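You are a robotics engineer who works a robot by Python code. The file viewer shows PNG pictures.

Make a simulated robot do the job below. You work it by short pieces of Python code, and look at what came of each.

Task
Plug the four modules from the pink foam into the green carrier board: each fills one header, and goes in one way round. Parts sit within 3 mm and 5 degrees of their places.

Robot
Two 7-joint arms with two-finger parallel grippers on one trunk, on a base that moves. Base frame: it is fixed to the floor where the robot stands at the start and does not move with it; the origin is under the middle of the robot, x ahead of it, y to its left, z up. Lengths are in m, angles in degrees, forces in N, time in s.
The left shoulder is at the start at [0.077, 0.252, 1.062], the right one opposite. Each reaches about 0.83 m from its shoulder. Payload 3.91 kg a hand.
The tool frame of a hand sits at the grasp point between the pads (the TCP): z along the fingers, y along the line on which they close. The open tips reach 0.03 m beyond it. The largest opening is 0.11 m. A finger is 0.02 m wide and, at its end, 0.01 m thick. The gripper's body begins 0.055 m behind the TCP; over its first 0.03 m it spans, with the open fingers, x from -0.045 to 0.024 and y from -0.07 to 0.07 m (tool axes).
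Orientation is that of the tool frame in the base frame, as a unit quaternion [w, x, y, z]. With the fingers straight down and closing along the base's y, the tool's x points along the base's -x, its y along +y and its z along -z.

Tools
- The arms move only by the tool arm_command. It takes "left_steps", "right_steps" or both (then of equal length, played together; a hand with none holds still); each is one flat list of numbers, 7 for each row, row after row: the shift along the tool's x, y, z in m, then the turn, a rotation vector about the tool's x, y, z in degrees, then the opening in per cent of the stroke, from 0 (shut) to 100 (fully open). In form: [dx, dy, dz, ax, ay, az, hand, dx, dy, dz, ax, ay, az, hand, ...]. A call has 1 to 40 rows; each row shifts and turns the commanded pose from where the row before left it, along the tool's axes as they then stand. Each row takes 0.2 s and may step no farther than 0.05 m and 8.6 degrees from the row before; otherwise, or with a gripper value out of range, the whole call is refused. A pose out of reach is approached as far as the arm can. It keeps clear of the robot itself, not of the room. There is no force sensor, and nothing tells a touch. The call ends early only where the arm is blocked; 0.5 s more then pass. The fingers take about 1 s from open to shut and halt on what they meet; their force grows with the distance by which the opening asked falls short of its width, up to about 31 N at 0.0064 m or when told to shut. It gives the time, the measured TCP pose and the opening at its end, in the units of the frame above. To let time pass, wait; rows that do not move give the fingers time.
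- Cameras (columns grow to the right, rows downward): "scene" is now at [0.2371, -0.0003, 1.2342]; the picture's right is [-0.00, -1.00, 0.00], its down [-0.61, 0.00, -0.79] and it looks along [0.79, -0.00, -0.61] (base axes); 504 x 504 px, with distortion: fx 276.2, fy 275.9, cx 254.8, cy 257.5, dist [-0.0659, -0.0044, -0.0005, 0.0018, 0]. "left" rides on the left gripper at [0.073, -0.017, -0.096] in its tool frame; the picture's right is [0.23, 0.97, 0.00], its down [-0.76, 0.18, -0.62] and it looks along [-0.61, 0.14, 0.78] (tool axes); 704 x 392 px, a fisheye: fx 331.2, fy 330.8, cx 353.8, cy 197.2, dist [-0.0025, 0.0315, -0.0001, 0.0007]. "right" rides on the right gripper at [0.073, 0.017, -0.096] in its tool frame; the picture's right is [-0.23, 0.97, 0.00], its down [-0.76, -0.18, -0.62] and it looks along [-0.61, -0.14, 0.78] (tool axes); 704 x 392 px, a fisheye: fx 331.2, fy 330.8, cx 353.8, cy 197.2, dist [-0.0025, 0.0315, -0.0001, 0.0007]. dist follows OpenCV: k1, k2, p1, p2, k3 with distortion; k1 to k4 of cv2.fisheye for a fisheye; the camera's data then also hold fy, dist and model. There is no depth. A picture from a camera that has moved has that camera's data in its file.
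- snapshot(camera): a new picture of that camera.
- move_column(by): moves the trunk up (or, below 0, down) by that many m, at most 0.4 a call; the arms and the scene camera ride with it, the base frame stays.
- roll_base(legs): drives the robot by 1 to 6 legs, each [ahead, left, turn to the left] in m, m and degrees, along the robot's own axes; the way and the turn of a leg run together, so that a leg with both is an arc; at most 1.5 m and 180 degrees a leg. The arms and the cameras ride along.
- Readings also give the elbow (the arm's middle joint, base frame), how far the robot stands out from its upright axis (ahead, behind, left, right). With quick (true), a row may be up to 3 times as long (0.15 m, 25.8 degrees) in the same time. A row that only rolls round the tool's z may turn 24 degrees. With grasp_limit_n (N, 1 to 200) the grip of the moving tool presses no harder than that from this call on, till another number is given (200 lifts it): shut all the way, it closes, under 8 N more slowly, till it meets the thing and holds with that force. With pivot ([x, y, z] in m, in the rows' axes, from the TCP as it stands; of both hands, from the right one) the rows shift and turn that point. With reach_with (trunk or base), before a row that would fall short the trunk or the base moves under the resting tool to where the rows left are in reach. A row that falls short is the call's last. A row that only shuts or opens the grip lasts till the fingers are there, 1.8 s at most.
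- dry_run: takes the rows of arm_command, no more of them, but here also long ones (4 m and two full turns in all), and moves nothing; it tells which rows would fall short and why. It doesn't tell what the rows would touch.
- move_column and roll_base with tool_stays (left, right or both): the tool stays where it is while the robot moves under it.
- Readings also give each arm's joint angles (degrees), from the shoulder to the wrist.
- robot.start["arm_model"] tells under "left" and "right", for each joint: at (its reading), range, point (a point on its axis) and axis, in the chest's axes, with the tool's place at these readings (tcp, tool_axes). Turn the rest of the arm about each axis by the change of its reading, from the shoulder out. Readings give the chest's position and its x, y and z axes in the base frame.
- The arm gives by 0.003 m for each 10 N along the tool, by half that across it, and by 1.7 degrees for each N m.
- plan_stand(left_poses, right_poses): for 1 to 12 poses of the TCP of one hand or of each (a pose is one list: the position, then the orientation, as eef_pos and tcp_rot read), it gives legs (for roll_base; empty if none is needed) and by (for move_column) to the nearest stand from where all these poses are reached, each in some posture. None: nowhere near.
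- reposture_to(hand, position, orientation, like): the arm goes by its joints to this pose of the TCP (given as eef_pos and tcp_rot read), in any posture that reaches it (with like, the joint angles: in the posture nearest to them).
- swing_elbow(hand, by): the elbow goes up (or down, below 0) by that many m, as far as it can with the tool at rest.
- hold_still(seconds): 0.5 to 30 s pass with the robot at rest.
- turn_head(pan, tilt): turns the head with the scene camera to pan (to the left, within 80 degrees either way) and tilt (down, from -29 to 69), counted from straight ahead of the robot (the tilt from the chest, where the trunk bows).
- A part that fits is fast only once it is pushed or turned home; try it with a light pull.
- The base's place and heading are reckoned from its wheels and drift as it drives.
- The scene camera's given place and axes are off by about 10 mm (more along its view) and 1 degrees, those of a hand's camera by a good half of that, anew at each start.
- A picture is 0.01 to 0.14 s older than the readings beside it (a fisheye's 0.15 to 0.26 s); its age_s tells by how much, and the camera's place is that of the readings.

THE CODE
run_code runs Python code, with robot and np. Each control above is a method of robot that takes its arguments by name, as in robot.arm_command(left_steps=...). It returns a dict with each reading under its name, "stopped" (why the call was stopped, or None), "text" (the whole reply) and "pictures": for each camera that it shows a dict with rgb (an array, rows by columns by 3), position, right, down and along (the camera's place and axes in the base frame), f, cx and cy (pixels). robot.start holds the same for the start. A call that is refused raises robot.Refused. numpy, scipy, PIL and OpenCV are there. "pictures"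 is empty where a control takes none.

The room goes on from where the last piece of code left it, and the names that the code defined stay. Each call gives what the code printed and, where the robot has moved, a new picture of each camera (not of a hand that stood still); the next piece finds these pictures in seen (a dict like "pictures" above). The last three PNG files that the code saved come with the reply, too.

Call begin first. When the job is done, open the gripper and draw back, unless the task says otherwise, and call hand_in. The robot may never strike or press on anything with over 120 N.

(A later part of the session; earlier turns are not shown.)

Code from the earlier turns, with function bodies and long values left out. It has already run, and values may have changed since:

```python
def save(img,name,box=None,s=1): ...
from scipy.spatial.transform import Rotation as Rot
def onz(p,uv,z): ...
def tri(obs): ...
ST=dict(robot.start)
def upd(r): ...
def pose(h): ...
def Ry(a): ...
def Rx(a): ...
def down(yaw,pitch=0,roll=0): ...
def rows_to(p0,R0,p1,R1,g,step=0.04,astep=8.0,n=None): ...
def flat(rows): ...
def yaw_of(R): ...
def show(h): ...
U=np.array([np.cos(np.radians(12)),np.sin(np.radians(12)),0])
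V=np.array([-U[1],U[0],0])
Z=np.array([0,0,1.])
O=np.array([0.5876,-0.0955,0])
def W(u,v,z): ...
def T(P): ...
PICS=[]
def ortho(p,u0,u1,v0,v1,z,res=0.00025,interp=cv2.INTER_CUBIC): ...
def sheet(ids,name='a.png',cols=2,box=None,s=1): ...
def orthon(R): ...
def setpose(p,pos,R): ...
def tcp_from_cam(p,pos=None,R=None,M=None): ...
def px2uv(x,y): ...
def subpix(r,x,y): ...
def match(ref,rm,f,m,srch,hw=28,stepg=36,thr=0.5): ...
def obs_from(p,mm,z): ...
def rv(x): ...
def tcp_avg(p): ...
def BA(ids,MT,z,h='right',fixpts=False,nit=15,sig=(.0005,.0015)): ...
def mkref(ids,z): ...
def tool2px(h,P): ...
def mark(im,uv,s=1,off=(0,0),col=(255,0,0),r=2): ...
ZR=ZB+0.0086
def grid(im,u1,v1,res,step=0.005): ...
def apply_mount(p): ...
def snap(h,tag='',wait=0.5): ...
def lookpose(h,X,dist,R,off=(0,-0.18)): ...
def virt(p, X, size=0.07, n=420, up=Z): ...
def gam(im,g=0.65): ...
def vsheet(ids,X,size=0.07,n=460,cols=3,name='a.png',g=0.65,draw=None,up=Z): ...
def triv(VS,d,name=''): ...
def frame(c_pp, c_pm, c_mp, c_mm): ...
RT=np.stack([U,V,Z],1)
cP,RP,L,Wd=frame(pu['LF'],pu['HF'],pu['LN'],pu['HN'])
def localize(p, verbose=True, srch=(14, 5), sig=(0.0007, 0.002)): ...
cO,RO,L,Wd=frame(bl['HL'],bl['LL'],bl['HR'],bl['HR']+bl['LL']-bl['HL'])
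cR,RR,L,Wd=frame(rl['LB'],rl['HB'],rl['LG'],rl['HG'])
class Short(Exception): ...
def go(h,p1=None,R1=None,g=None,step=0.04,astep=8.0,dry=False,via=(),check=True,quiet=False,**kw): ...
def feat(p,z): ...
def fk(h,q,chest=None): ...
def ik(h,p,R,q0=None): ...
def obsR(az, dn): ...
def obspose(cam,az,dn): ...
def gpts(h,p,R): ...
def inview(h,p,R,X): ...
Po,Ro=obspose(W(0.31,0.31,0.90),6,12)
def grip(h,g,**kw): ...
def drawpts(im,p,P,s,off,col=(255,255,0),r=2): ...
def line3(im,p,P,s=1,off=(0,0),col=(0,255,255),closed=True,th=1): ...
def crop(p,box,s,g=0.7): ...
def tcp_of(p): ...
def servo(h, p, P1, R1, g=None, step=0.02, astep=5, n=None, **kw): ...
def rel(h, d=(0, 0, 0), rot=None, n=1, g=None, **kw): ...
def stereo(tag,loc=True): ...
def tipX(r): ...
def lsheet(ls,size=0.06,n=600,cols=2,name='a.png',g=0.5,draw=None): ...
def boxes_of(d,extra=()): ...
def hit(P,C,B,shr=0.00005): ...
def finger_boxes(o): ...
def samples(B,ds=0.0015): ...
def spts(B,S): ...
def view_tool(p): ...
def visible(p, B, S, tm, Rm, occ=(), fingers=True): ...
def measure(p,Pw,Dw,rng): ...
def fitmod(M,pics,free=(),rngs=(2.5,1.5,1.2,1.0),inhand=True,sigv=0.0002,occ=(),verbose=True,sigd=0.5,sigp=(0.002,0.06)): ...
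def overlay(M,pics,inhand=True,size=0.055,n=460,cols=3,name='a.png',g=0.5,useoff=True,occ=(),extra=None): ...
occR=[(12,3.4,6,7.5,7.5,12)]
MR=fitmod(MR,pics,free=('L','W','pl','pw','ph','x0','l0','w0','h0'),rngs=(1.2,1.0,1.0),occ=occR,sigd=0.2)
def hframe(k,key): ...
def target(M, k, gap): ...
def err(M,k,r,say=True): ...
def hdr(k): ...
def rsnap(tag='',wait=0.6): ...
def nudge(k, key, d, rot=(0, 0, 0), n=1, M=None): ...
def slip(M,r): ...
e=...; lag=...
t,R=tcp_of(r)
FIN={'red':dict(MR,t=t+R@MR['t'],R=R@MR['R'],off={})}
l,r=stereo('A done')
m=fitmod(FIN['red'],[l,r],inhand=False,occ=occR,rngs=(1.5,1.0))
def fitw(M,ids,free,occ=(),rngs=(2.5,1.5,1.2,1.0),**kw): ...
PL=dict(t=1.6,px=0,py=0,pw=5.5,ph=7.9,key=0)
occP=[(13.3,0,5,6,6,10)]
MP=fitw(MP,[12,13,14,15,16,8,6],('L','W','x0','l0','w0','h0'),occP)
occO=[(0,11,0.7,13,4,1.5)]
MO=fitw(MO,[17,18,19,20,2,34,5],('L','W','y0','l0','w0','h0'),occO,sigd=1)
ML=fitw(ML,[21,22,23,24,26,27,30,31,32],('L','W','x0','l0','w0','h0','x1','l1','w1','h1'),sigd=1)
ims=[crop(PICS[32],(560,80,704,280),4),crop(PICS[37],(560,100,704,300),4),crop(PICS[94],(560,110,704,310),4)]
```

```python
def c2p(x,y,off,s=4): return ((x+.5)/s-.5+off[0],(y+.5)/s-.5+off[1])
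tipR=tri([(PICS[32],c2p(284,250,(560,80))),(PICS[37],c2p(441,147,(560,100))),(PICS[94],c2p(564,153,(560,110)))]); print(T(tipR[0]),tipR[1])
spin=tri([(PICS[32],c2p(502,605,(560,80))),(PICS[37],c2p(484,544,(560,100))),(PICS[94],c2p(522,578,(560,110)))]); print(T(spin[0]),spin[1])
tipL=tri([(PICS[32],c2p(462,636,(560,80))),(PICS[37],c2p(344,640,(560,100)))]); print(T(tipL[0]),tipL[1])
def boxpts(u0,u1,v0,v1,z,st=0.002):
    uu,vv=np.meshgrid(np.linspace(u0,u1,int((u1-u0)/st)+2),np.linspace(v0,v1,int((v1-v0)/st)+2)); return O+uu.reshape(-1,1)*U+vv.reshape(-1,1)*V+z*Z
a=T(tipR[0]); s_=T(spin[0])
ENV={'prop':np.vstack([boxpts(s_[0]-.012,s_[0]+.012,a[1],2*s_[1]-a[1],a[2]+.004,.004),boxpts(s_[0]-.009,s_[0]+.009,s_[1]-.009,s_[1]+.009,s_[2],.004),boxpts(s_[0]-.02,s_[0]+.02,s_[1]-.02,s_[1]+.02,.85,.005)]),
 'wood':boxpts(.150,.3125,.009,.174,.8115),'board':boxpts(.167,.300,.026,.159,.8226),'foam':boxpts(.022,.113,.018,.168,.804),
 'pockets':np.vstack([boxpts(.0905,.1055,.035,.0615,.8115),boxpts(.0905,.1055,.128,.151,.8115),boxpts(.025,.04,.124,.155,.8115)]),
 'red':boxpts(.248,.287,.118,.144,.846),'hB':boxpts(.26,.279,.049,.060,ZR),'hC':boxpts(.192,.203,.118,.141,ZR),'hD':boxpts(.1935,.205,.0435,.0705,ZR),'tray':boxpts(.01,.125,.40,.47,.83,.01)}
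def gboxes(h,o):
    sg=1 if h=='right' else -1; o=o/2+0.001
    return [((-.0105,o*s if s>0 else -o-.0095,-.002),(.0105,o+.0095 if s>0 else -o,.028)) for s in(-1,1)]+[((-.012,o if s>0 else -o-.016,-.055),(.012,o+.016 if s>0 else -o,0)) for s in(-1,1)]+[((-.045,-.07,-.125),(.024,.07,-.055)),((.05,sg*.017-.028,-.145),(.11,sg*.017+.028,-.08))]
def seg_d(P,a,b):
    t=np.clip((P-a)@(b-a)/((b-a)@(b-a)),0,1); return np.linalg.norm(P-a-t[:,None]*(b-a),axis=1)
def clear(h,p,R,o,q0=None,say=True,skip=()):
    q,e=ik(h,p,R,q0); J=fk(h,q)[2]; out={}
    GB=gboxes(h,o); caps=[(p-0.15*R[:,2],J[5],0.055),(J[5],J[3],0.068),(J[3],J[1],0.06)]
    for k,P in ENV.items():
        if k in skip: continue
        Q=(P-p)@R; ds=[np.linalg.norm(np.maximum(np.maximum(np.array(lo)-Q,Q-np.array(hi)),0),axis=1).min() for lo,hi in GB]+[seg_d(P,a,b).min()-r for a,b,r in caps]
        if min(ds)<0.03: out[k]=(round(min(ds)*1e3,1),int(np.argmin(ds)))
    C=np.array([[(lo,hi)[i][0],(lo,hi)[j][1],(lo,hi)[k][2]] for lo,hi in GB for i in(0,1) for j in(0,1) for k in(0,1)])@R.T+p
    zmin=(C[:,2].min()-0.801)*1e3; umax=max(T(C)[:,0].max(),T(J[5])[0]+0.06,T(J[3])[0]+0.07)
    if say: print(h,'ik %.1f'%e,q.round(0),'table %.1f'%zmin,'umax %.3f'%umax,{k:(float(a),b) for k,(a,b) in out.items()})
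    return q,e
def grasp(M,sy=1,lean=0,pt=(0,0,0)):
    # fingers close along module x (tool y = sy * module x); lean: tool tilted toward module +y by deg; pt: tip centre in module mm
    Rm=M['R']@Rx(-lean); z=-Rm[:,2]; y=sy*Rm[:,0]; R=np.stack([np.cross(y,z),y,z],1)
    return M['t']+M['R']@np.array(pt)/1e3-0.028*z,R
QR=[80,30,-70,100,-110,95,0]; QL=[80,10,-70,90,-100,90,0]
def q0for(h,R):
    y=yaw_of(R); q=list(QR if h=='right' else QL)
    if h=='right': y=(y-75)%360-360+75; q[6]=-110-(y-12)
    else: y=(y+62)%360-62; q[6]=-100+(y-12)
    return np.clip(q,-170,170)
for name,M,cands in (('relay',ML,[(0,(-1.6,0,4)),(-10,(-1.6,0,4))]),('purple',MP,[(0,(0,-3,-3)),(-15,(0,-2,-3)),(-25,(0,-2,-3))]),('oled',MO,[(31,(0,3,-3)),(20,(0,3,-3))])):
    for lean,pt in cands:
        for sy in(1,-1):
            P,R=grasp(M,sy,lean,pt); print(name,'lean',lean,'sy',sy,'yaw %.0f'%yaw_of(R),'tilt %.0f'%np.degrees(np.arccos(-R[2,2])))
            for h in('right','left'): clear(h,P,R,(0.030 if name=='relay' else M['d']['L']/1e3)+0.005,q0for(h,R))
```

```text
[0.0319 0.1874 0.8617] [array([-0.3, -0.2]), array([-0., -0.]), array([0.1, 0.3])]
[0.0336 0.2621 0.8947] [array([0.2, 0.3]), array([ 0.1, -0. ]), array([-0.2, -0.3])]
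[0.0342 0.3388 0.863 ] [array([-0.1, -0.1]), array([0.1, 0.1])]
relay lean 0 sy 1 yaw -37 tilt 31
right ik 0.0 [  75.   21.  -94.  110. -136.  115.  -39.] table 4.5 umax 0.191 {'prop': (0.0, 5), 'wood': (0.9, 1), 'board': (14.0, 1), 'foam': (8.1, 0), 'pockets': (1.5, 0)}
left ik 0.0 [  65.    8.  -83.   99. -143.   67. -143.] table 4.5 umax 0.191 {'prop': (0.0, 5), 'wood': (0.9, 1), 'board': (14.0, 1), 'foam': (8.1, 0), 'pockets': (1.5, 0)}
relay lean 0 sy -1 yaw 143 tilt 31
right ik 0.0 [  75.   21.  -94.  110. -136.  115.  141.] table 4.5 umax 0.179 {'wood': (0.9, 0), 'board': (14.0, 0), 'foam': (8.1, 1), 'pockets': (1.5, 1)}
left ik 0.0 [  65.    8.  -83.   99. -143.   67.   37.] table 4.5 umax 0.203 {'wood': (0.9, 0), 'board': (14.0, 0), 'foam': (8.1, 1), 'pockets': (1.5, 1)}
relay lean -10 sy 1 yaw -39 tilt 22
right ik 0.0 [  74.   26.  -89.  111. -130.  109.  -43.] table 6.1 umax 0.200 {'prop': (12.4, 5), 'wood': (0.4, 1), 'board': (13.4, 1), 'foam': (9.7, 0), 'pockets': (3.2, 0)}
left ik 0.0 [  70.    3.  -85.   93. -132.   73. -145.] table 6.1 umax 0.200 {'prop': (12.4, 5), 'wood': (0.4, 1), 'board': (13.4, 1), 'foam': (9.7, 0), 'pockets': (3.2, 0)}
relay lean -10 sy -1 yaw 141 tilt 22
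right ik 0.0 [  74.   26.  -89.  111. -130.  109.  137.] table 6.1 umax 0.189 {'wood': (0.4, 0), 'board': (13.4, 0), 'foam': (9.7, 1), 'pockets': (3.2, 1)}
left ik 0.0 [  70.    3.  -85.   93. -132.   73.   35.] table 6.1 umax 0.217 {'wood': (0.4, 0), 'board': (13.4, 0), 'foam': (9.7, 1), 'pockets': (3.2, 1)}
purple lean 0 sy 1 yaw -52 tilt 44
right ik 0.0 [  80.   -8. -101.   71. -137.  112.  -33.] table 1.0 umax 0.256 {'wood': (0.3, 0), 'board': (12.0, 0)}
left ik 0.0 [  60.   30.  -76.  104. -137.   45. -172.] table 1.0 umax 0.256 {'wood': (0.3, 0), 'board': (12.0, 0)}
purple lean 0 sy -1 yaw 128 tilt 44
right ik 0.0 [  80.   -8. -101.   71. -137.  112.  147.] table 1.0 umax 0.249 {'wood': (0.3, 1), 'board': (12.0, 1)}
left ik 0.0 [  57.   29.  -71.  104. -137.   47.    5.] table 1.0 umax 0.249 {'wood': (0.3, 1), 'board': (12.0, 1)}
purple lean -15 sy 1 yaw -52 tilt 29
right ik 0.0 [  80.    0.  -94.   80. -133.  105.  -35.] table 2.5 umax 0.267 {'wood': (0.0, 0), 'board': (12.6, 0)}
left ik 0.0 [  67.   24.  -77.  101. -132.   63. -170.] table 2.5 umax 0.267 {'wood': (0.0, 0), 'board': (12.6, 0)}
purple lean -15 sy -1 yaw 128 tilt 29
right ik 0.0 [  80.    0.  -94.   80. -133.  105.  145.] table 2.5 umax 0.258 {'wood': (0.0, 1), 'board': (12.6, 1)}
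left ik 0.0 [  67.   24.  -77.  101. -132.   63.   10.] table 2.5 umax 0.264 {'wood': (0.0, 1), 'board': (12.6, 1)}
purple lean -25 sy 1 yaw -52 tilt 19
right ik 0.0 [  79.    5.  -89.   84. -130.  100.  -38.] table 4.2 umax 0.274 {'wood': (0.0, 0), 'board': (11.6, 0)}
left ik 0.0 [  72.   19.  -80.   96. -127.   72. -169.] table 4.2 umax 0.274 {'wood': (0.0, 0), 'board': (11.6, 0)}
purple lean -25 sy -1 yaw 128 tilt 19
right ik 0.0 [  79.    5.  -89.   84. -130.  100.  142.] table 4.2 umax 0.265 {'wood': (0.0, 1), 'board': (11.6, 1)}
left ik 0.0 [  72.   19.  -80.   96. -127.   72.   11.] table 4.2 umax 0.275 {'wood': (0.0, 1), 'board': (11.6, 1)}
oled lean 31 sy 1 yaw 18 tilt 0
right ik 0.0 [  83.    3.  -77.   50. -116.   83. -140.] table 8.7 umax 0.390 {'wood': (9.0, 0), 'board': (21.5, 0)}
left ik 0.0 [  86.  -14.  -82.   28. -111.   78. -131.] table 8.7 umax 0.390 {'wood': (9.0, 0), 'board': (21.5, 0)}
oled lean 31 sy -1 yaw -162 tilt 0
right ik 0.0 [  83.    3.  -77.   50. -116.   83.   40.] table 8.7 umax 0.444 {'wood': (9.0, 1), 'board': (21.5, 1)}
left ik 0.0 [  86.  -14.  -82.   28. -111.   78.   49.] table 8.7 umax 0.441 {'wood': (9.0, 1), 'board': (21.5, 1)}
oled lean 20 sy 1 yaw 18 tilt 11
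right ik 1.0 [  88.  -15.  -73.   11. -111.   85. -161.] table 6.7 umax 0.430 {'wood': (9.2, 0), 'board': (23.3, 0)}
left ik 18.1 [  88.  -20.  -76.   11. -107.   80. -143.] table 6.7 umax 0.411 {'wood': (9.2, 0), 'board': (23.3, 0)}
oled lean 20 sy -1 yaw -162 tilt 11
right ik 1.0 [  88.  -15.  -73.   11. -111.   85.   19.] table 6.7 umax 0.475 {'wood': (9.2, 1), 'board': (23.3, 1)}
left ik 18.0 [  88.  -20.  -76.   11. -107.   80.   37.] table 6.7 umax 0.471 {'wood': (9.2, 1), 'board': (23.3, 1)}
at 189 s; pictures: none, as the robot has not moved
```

```python
def graspy(M,sy=1,pt=(0,0,0),lean=0):
    Rm=M['R']@Ry(lean); z=-Rm[:,2]; y=sy*Rm[:,1]; R=np.stack([np.cross(y,z),y,z],1)
    return M['t']+M['R']@np.array(pt)/1e3-0.028*z,R
rel('right',0.08*Z,n=3)
go('left',Po+0.07*Z+0.03*V,Ro)
r=upd(robot.move_column(by=-0.055)); print(ST['chest position'],ST['left_elbow'])
for sy in(1,-1):
    P,R=graspy(ML,sy,(3.5,0,6.5)); print(sy,yaw_of(R)); clear('right',P,R,0.0155+0.006,q0for('right',R)); clear('right',P-0.04*R[:,2],R,0.0155+0.006,q0for('right',R))
```

```text
right t 190.4 uvz [266.8 131.4 983.9] yaw 101.9 open 0.051
left t 191.2 uvz [242.2 235.8 966.3] yaw -162.2 err [-2.4  1.3  1.4] 0.20 open 0.0003 q [56.9, 33.6, -54.0, 95.0, -64.5, 41.0, 22.0]
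[0.3477, 0.0713, 1.1616] [0.4597, 0.5304, 0.9379]
1 48.119384463701394
right ik 0.0 [  97.   20. -100.  119. -120.  115. -118.] table 3.0 umax 0.191 {'prop': (27.8, 4), 'wood': (10.6, 0), 'board': (17.4, 0), 'foam': (2.4, 1), 'pockets': (15.8, 1)}
right ik 0.0 [ 103.   16. -101.  120. -111.  115. -113.] table 37.2 umax 0.206 {'prop': (29.3, 4)}
-1 -131.88061553629862
right ik 0.0 [  97.   20. -100.  119. -120.  115.   62.] table 3.0 umax 0.222 {'prop': (27.8, 4), 'wood': (10.6, 1), 'board': (17.4, 1), 'foam': (2.4, 0), 'pockets': (15.8, 0)}
right ik 0.0 [ 103.   16. -101.  120. -111.  115.   67.] table 37.2 umax 0.214 {'prop': (29.3, 4)}
at 192 s; pictures: scene, right, left
```

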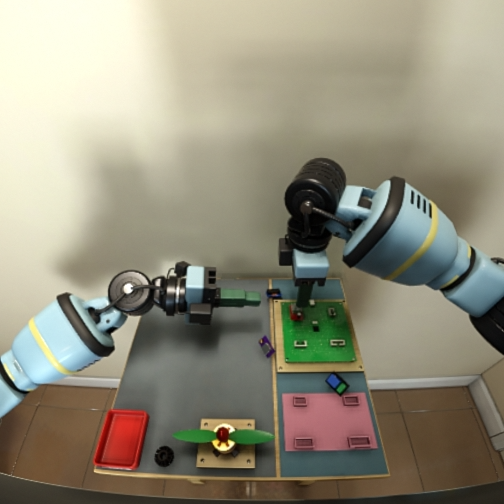

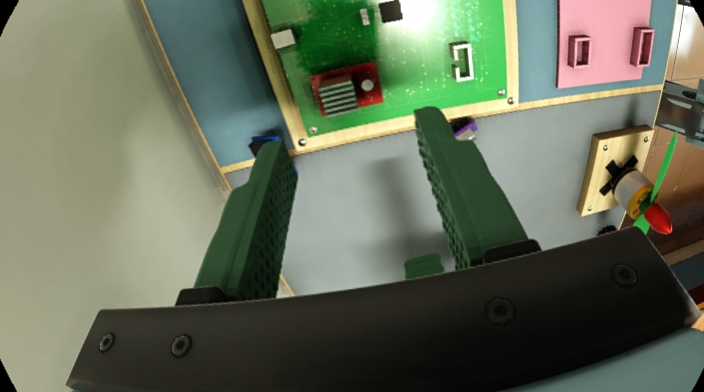

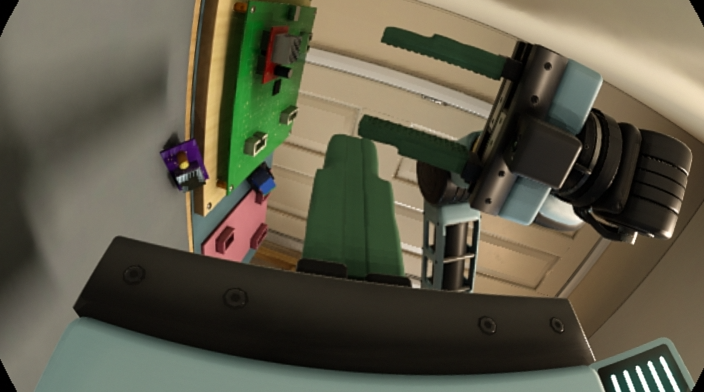

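```python
Pg,Rg=graspy(ML,1,(3.5,0,6.5))
go('right',W(0.17,0.05,0.93),down(20),via=[(W(0.24,0.08,0.935),down(-170)),(W(0.20,0.06,0.935),down(-70))],g=21)
go('right',Pg,Rg,via=[(Pg-0.06*Rg[:,2]+0.01*Z,Rg)],dry=True)
go('right',Pg-0.045*Rg[:,2],Rg,via=[(Pg-0.06*Rg[:,2]+0.02*Z,Rg)])
l,r=stereo('relay pre')
overlay(ML,[l,r],inhand=False,n=640,cols=2,g=0.6,useoff=False,size=0.07)
```

```text
right t 200.2 uvz [170.3  51.4 929.4] yaw 20.0 err [ 0.3  1.4 -0.6] 0.35 open 0.0227 q [103.9, 42.5, -83.1, 121.7, -97.9, 93.6, -109.8]
every row is in reach
right t 202.2 uvz [114.2 107.9 879.4] yaw 48.0 err [-0.7 -0.   0.9] 0.32 open 0.0227 q [121.8, 9.5, -116.4, 120.8, -98.3, 96.5, -106.9]
pic 95 left relay pre
pic 96 right relay pre
  loc 95 110 med px 0.19 d mm [-0.17  0.11  0.29] deg [0.07 0.11 0.05]
  loc 96 85 med px 0.16 d mm [-0.05 -0.39 -0.96] deg [-0.12 -0.03 -0.01]
at 203 s; pictures: scene, right, a.png
```

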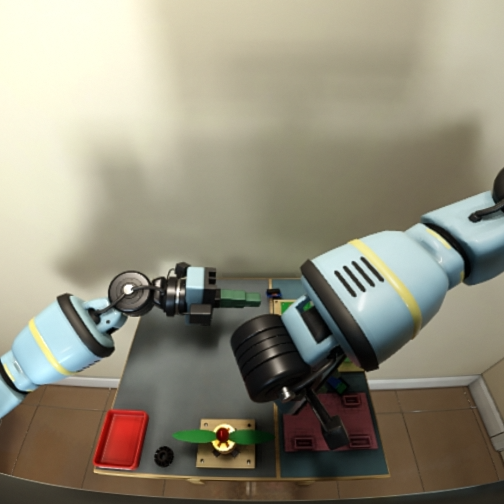

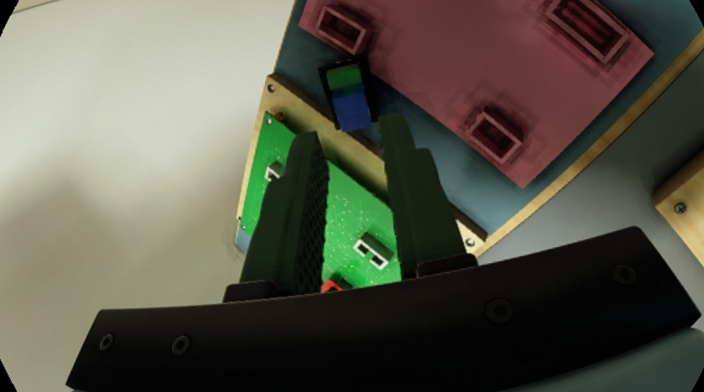

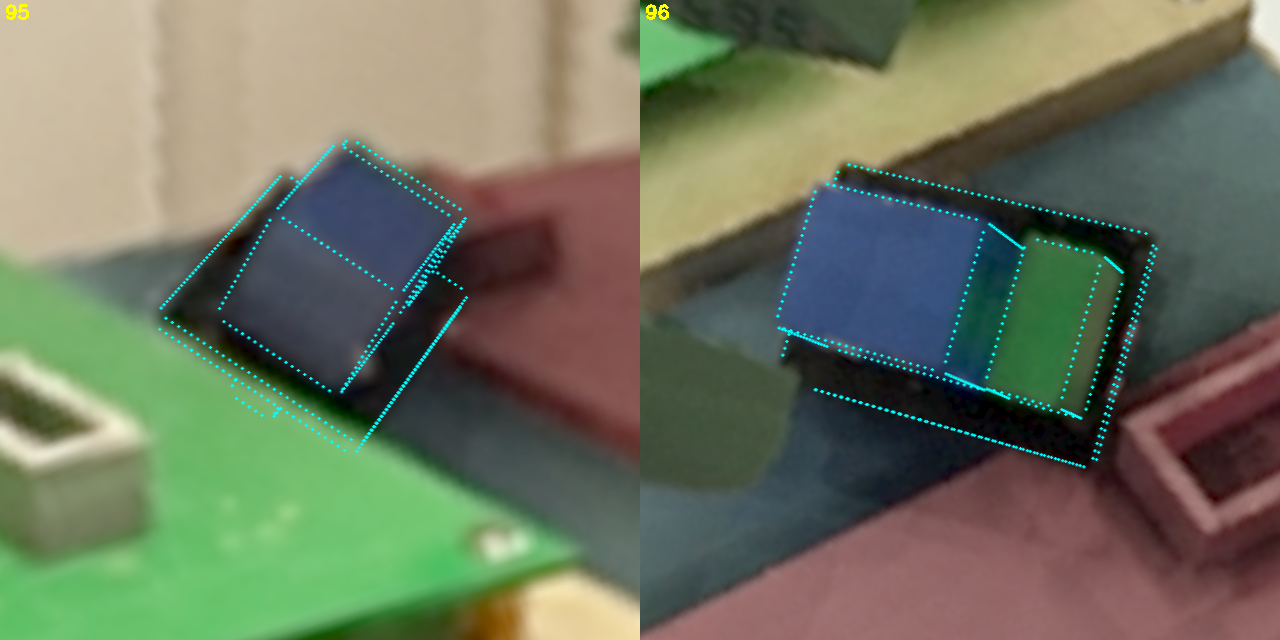

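```python
def intool(M,r,occ=()):
    m=fitmod(M,[r],inhand=False,occ=occ,rngs=(3.0,2.0,1.2),verbose=False,sigv=1e-6,sigp=(0.001,0.01))
    t,R=tcp_of(r); tm=m['t']+m['off'][r['id']]
    print('  fit shift',((tm-M['t'])@RT*1e3).round(2),'module in tool',((tm-t)@R*1e3).round(2),'axis z',(R.T@m['R'])[:,2].round(3),'axis x',(R.T@m['R'])[:,0].round(3))
    return tm-M['t']
servo('right',r,Pg-0.013*Rg[:,2],Rg,step=0.01); r=rsnap('relay'); dsh=intool(ML,r)
servo('right',r,Pg+dsh-0.010*Rg[:,2],Rg); r=rsnap('relay'); dsh=intool(ML,r)
print('wanted',((ML['t']-Pg)@Rg*1e3).round(2))
overlay(ML,[r],inhand=False,n=640,cols=1,g=0.6,useoff=False,size=0.07)
```

```text
right t 203.7 uvz [121.4  91.7 853.1] yaw 48.0 err [ 0.1 -1.   1.9] 0.23 open 0.0227
pic 97 right relay
  fit shift [-1.03  0.84  1.52] module in tool [ 3.81  1.72 45.6 ] axis z [ 0.002  0.003 -1.   ] axis x [-1.     0.002 -0.002]
right t 204.8 uvz [119.   93.7 850.5] yaw 48.1 err [-1.9  1.7  0.4] 0.32 open 0.0227
pic 98 right relay
  fit shift [-0.84  0.63  1.14] module in tool [ 3.76 -0.65 45.16] axis z [-0.006  0.021 -1.   ] axis x [-1.    -0.001  0.006]
wanted [ 3.5 -0.  34.5]
at 205 s; pictures: scene, right, a.png
```

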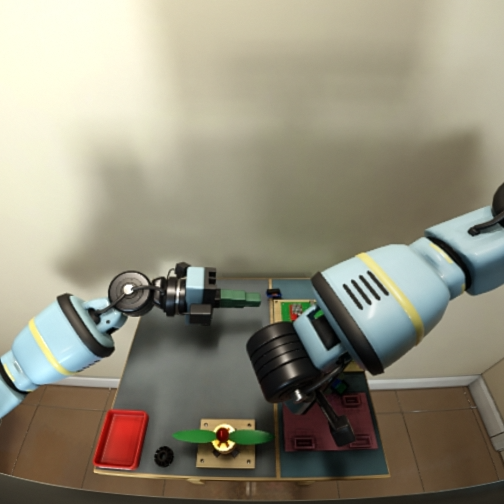

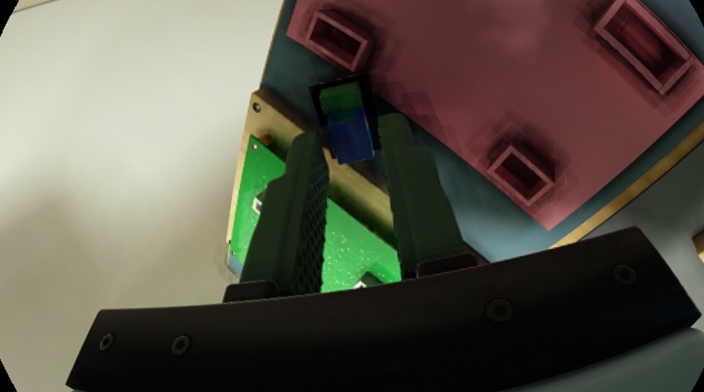

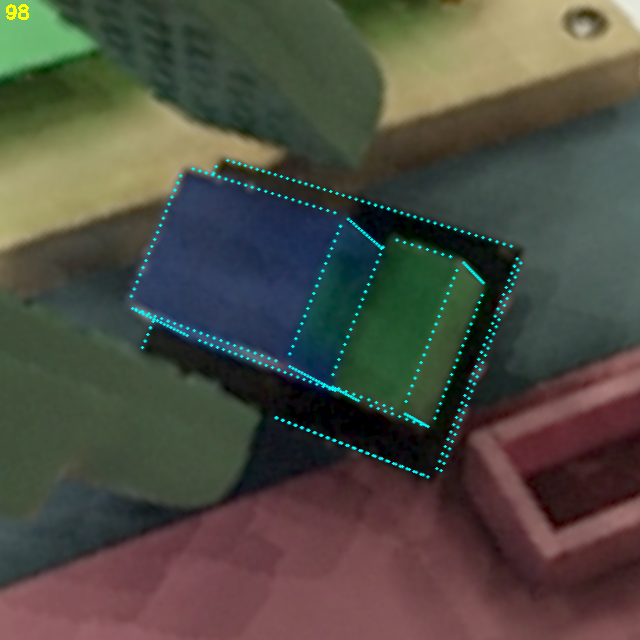

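```python
def where(r,P,R):
    t,Rr=tcp_of(r); print('  off target in tool axes',((t-P)@R*1e3).round(2),np.degrees(Rot.from_matrix(R.T@Rr).as_rotvec()).round(2)); return (t-P)@R*1e3
servo('right',r,Pg-0.005*Rg[:,2],Rg,n=2); r=rsnap('relay'); where(r,Pg,Rg)
servo('right',r,Pg,Rg,n=2); r=rsnap('relay'); d=where(r,Pg,Rg)
if abs(d[1])>0.6 or abs(d[2])>1: servo('right',r,Pg,Rg,n=1); r=rsnap('relay'); d=where(r,Pg,Rg)
overlay(ML,[r],inhand=False,n=640,cols=1,g=0.6,useoff=False,size=0.07)
```

```text
right t 206.3 uvz [122.1  89.6 843.5] yaw 48.5 err [-0.8  0.8 -0.8] 0.36 open 0.0227
pic 99 right relay
  off target in tool axes [ 0.1   0.29 -4.2 ] [ 0.15 -0.11 -0.42]
right t 207.6 uvz [122.9  86.6 841. ] yaw 47.9 err [-1.   0.2  0.9] 0.26 open 0.0227
pic 100 right relay
  off target in tool axes [-0.03 -0.04 -0.64] [0.07 0.19 0.13]
at 208 s; pictures: scene, right, a.png
```

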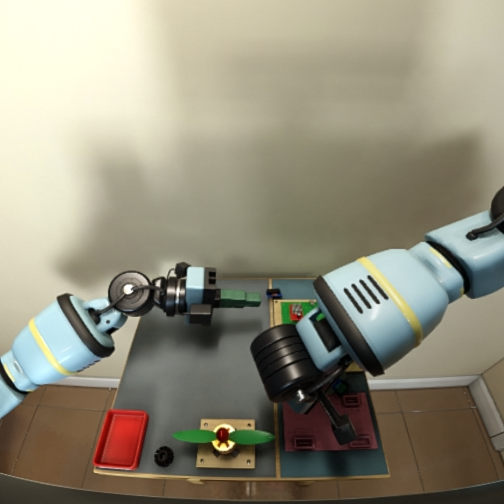

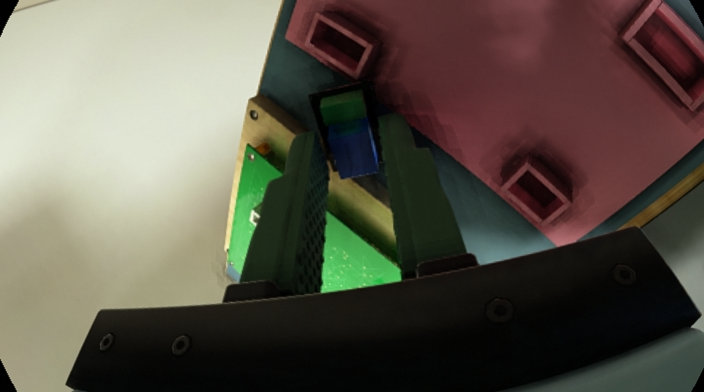

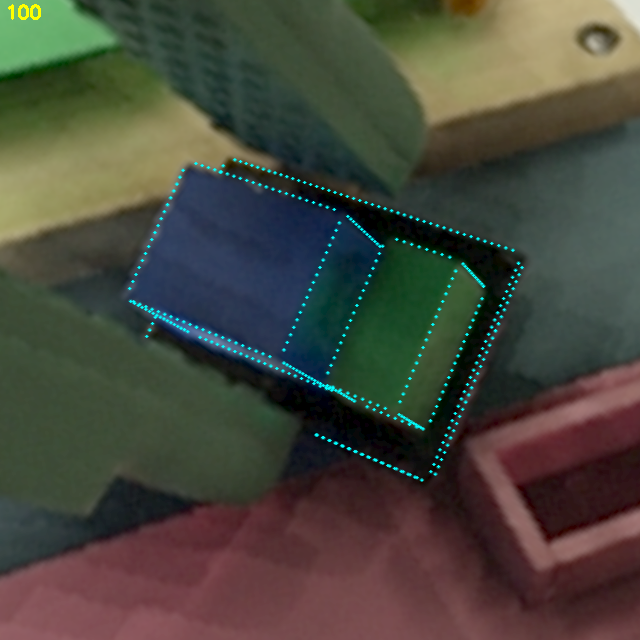

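```python
rel('right',0.0012*Rg[:,2]); r0=rsnap('relay'); where(r0,Pg,Rg)
def close(h):
    grip(h,0,grasp_limit_n=6); upd(robot.hold_still(seconds=0.6)); grip(h,0,grasp_limit_n=200)
def toinhand(M,r):
    t,R=tcp_of(r); return dict(M,t=R.T@(M['t']-t),R=R.T@M['R'],off={})
close('right'); r=rsnap('relay gripped')
HL=toinhand(ML,r0); print(HL['t'],HL['R'])
rel('right',0.012*Z-0.008*Rg[:,2],n=3); r2=rsnap('relay lifted')
overlay(HL,[r,r2],n=640,cols=2,g=0.6,size=0.07)
```

```text
right t 208.7 uvz [124.1  86.7 839.4] yaw 47.9 open 0.0227
pic 101 right relay
  off target in tool axes [-0.76  0.31  0.69] [0.11 0.19 0.07]
right opening 0.015
right opening 0.0144
pic 102 right relay gripped
[ 0.0042 -0.0003  0.0338] [[-1.      0.0012  0.0032]
 [ 0.0012  1.     -0.002 ]
 [-0.0032 -0.002  -1.    ]]
right t 213.4 uvz [121.1  90.5 858.4] yaw 48.1 open 0.0144
pic 103 right relay lifted
at 214 s; pictures: scene, right, a.png
```

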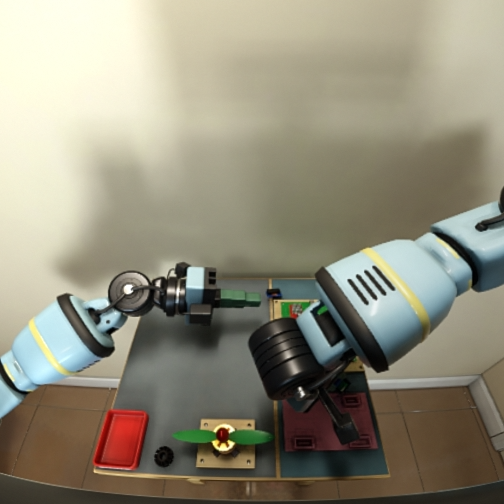

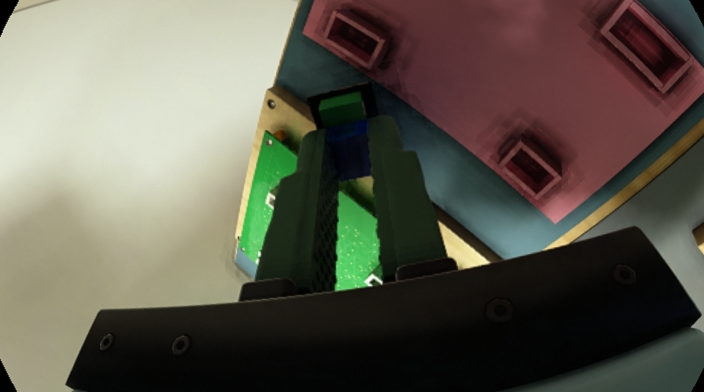

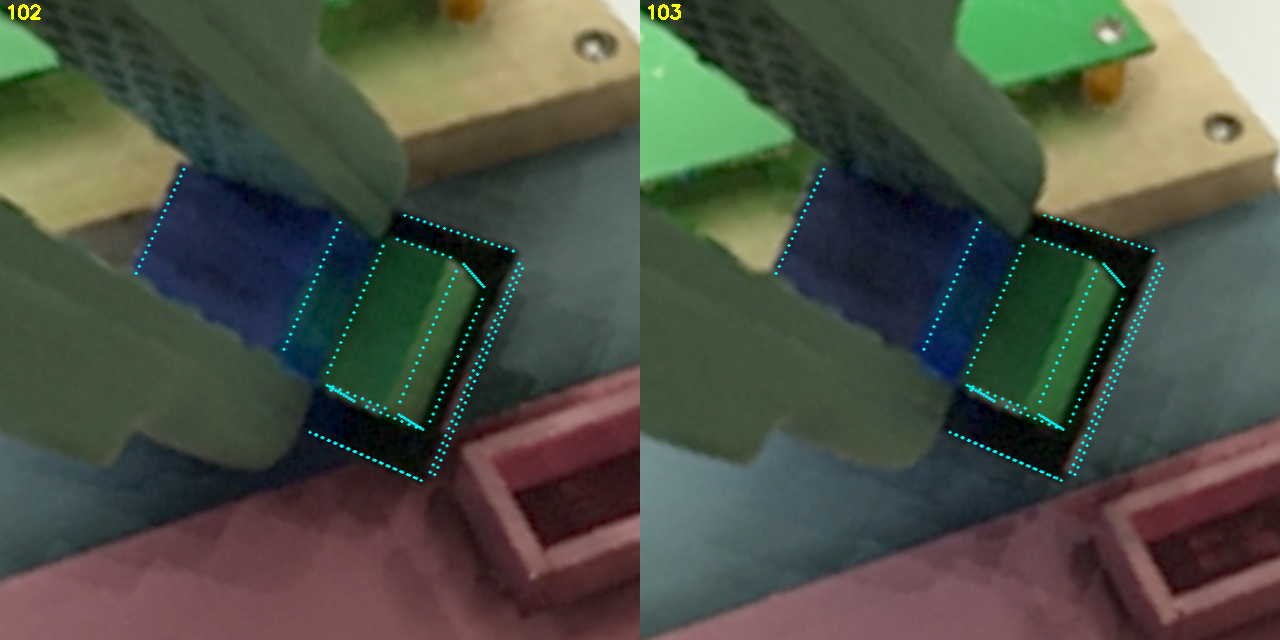

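```python
go('right',W(0.22,0.08,0.95),down(10),via=[(W(0.12,0.09,0.91),Rg)])
go('left',Po+0.012*Z,Ro); clear('left',*pose('left'),0)
LS=[];RS=[]
for yaw,z in [(5,0.99),(-40,0.99),(-85,0.99),(-85,0.96)]:
    go('right',W(0.295,0.16,z),down(yaw),via=[(W(0.28,0.12,0.985),down(5))] if not LS else ()); l,r=stereo('relay'); LS.append(l); RS.append(r)
VS=lsheet(LS)
overlay(HL,LS+RS[-2:],name='b.png')
```

```text
right t 216.3 uvz [218.9  78.8 951.8] yaw 9.9 err [-1.1 -1.2  1.8] 0.29 open 0.0144 q [124.0, 34.6, -101.7, 109.7, -85.9, 81.1, -104.1]
left t 217.6 uvz [244.1 204.2 905.4] yaw -162.2 err [-0.5 -0.2 -1.5] 0.34 open 0.0003 q [64.7, 31.8, -56.3, 99.4, -71.6, 36.8, 28.9]
left ik 0.0 [ 64.  32. -56. 100. -72.  37.  29.] table 47.3 umax 0.346 {}
right t 219.1 uvz [297.  160.9 989.7] yaw 4.9 err [ 2.   0.9 -0.3] 0.37 open 0.0144 q [125.0, 16.1, -98.5, 82.5, -80.0, 85.6, -107.9]
pic 104 left relay
pic 105 right relay
  loc 104 139 med px 0.20 d mm [-0.59 -0.27  0.7 ] deg [ 0.01 -0.02  0.16]
  loc 105 241 med px 0.09 d mm [-0.1   0.46  0.79] deg [0.03 0.05 0.03]
right t 221.2 uvz [292.6 160.2 988.5] yaw -40.0 err [-2.4  0.2 -1.5] 0.23 open 0.0144 q [125.8, 16.2, -100.8, 83.6, -79.2, 83.6, -62.5]
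pic 106 left relay
pic 107 right relay
  loc 106 148 med px 0.19 d mm [-0.41 -0.35  0.8 ] deg [ 0.03 -0.01  0.12]
  loc 107 378 med px 0.12 d mm [0.33 0.58 0.88] deg [ 0.13 -0.04  0.09]
right t 223.2 uvz [295.6 160.  989.3] yaw -85.2 err [ 0.6  0.  -0.7] 0.34 open 0.0144 q [127.4, 15.6, -103.4, 82.6, -76.9, 82.0, -18.4]
pic 108 left relay
pic 109 right relay
  loc 108 148 med px 0.20 d mm [-0.5  -0.2   0.66] deg [ 0.01 -0.01  0.13]
  loc 109 130 med px 0.19 d mm [0.57 0.85 0.58] deg [ 0.04 -0.    0.04]
right t 224.3 uvz [296.9 161.9 962.1] yaw -85.0 err [1.9 1.9 2.1] 0.16 open 0.0144 q [124.9, 15.2, -104.5, 82.4, -79.0, 79.7, -18.1]
pic 110 left relay
pic 111 right relay
  loc 110 148 med px 0.19 d mm [-0.28 -0.17  0.66] deg [ 0.05 -0.02  0.15]
  loc 111 98 med px 0.16 d mm [0.28 0.47 0.27] deg [ 0.05 -0.01  0.02]
at 225 s; pictures: scene, right, left, a.png, b.png
```

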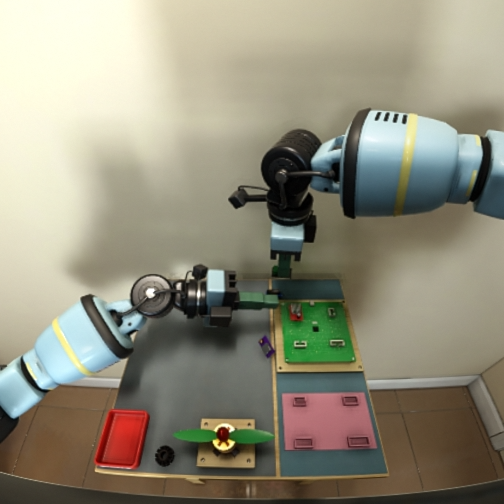

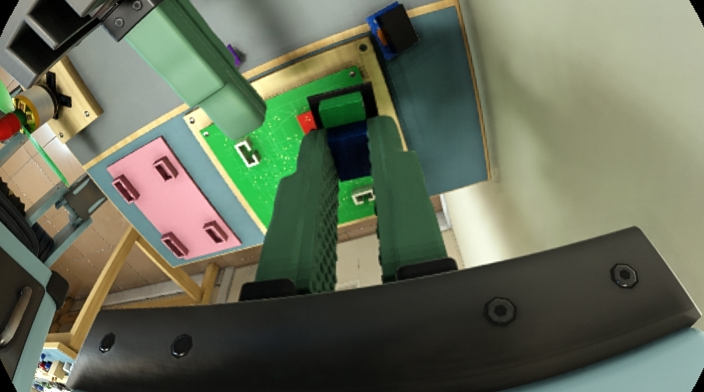

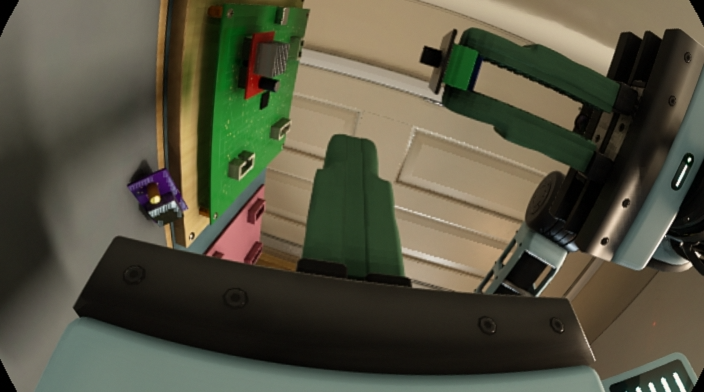

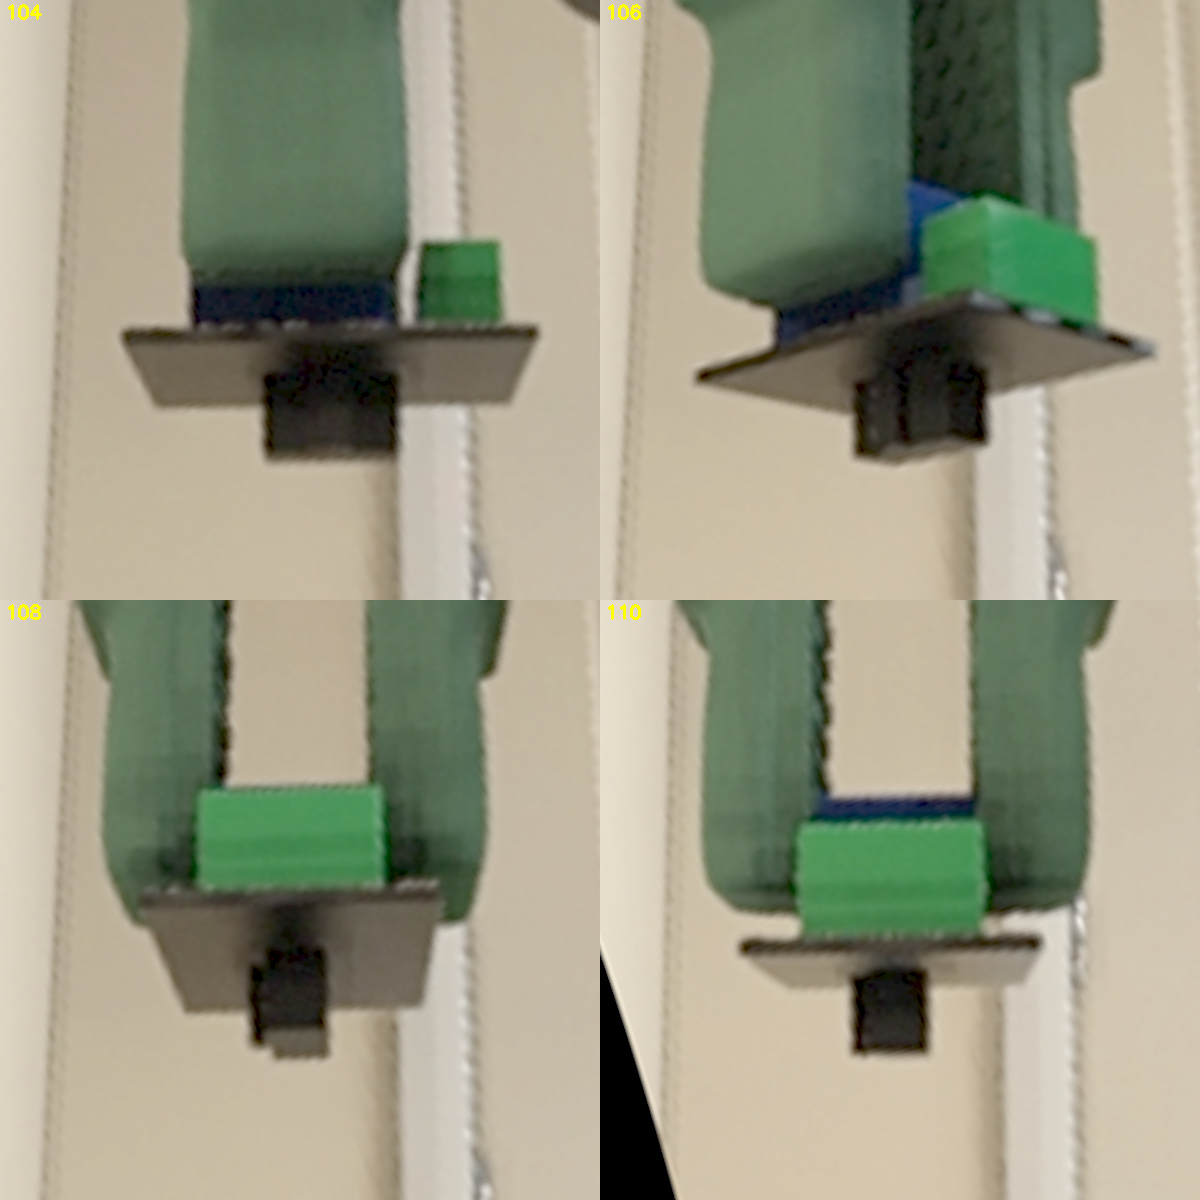

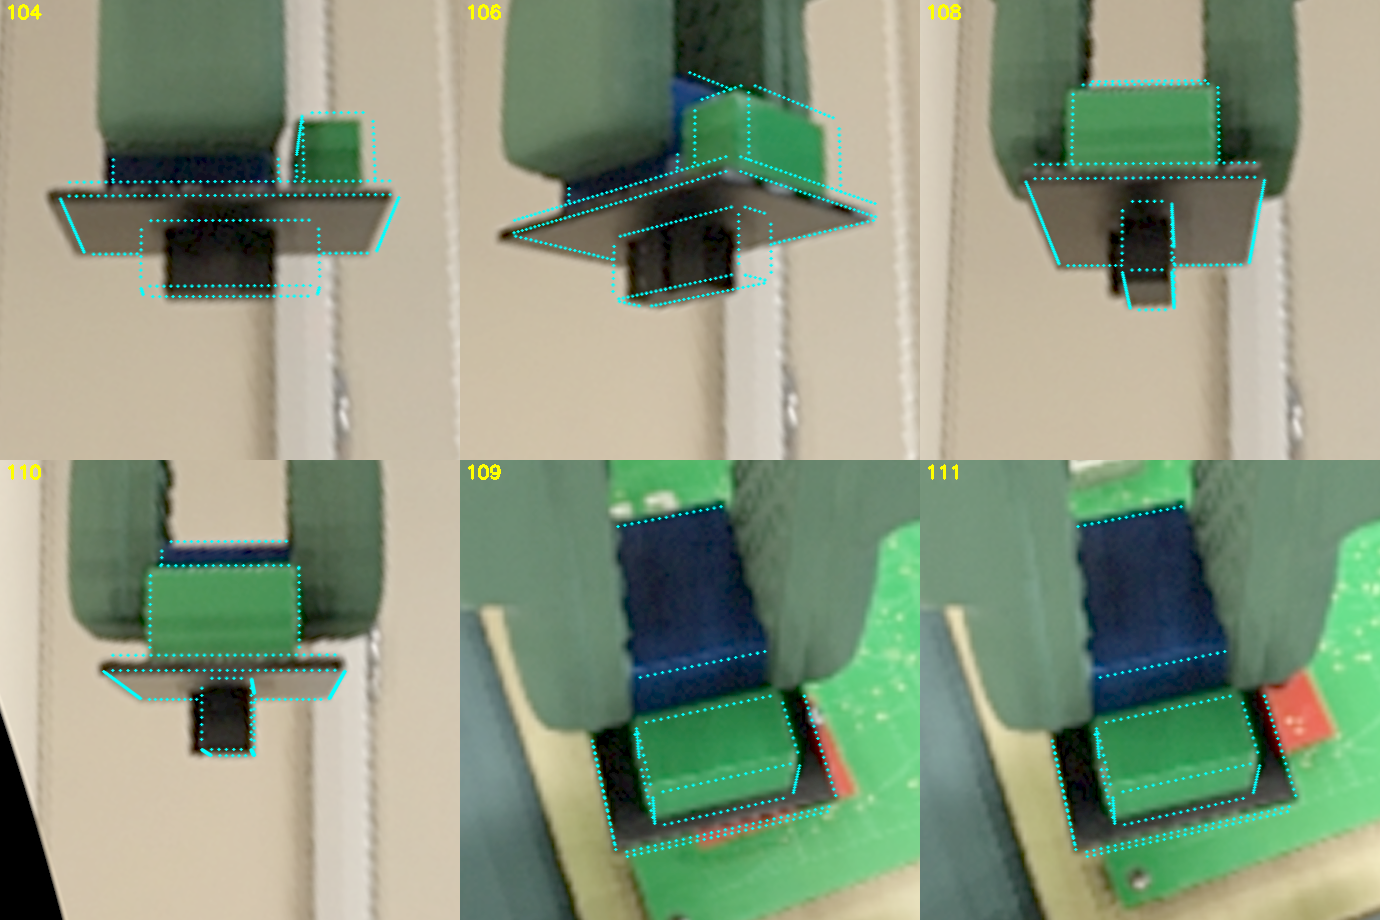

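```python
HL['d'].update(pl=12.8,key=1,l1=7.2); HL['t']=HL['t']+np.array([-0.001,0.0002,0.0004])
picsL=LS+RS
HL=fitmod(HL,picsL,free=('L','W','pl','pw','ph','x0','l0','h0','x1','l1','w1','h1'),rngs=(2.0,1.5,1.2,1.0),sigd=0.4)
print(HL['t'],HL['R'])
overlay(HL,LS+RS[-2:],name='b.png')
for i,pts in ((0,[(124,131),(250,84)]),(1,[(118,128),(222,96)]),(6,[(141,194),(240,165)])):
    print(i,T(onz(PICS[i],pts,0.0)))
save(np.vstack([np.hstack([PICS[54]['rgb'],PICS[105]['rgb']]),np.hstack([PICS[52]['rgb'],PICS[104]['rgb']])]),'a.png')
```

```text
n [101, 171, 91, 84, 110, 115, 111, 111] med px 0.24 dt [-0.12 -0.16 -0.09] sd [0.09 0.04 0.1 ] drot [-1.23 -0.09  0.  ] sd [0.11 0.1  0.15]
{'L': 37.46, 'W': 25.56, 'pl': 12.78, 'pw': 5.56, 'ph': 7.93, 'x0': 3.74, 'l0': 18.91, 'h0': 14.75, 'x1': -12.69, 'l1': 7.86, 'w1': 16.44, 'h1': 10.23}
{104: [0.09, -0.05, -0.12], 106: [0.4, -0.07, -0.17], 108: [0.34, 0.12, 0.16], 110: [0.22, -0.0, 0.09], 105: [-0.0, 0.0, 0.0], 107: [0.0, -0.0, 0.0], 109: [-0.0, 0.0, -0.0], 111: [-0.0, 0.0, -0.0]}
[ 0.003  -0.0002  0.0341] [[-1.      0.0011  0.0048]
 [ 0.0012  0.9998  0.0194]
 [-0.0048  0.0194 -0.9998]]
0 [[ 0.414  -0.8831  0.    ]
 [ 0.4134 -0.3072  0.    ]]
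1 [[ 0.4056 -0.8787  0.    ]
 [ 0.4394 -0.3995  0.    ]]
6 [[ 0.4043 -0.8755  0.    ]
 [ 0.3971 -0.4005  0.    ]]
at 225 s; pictures: b.png, a.png
```

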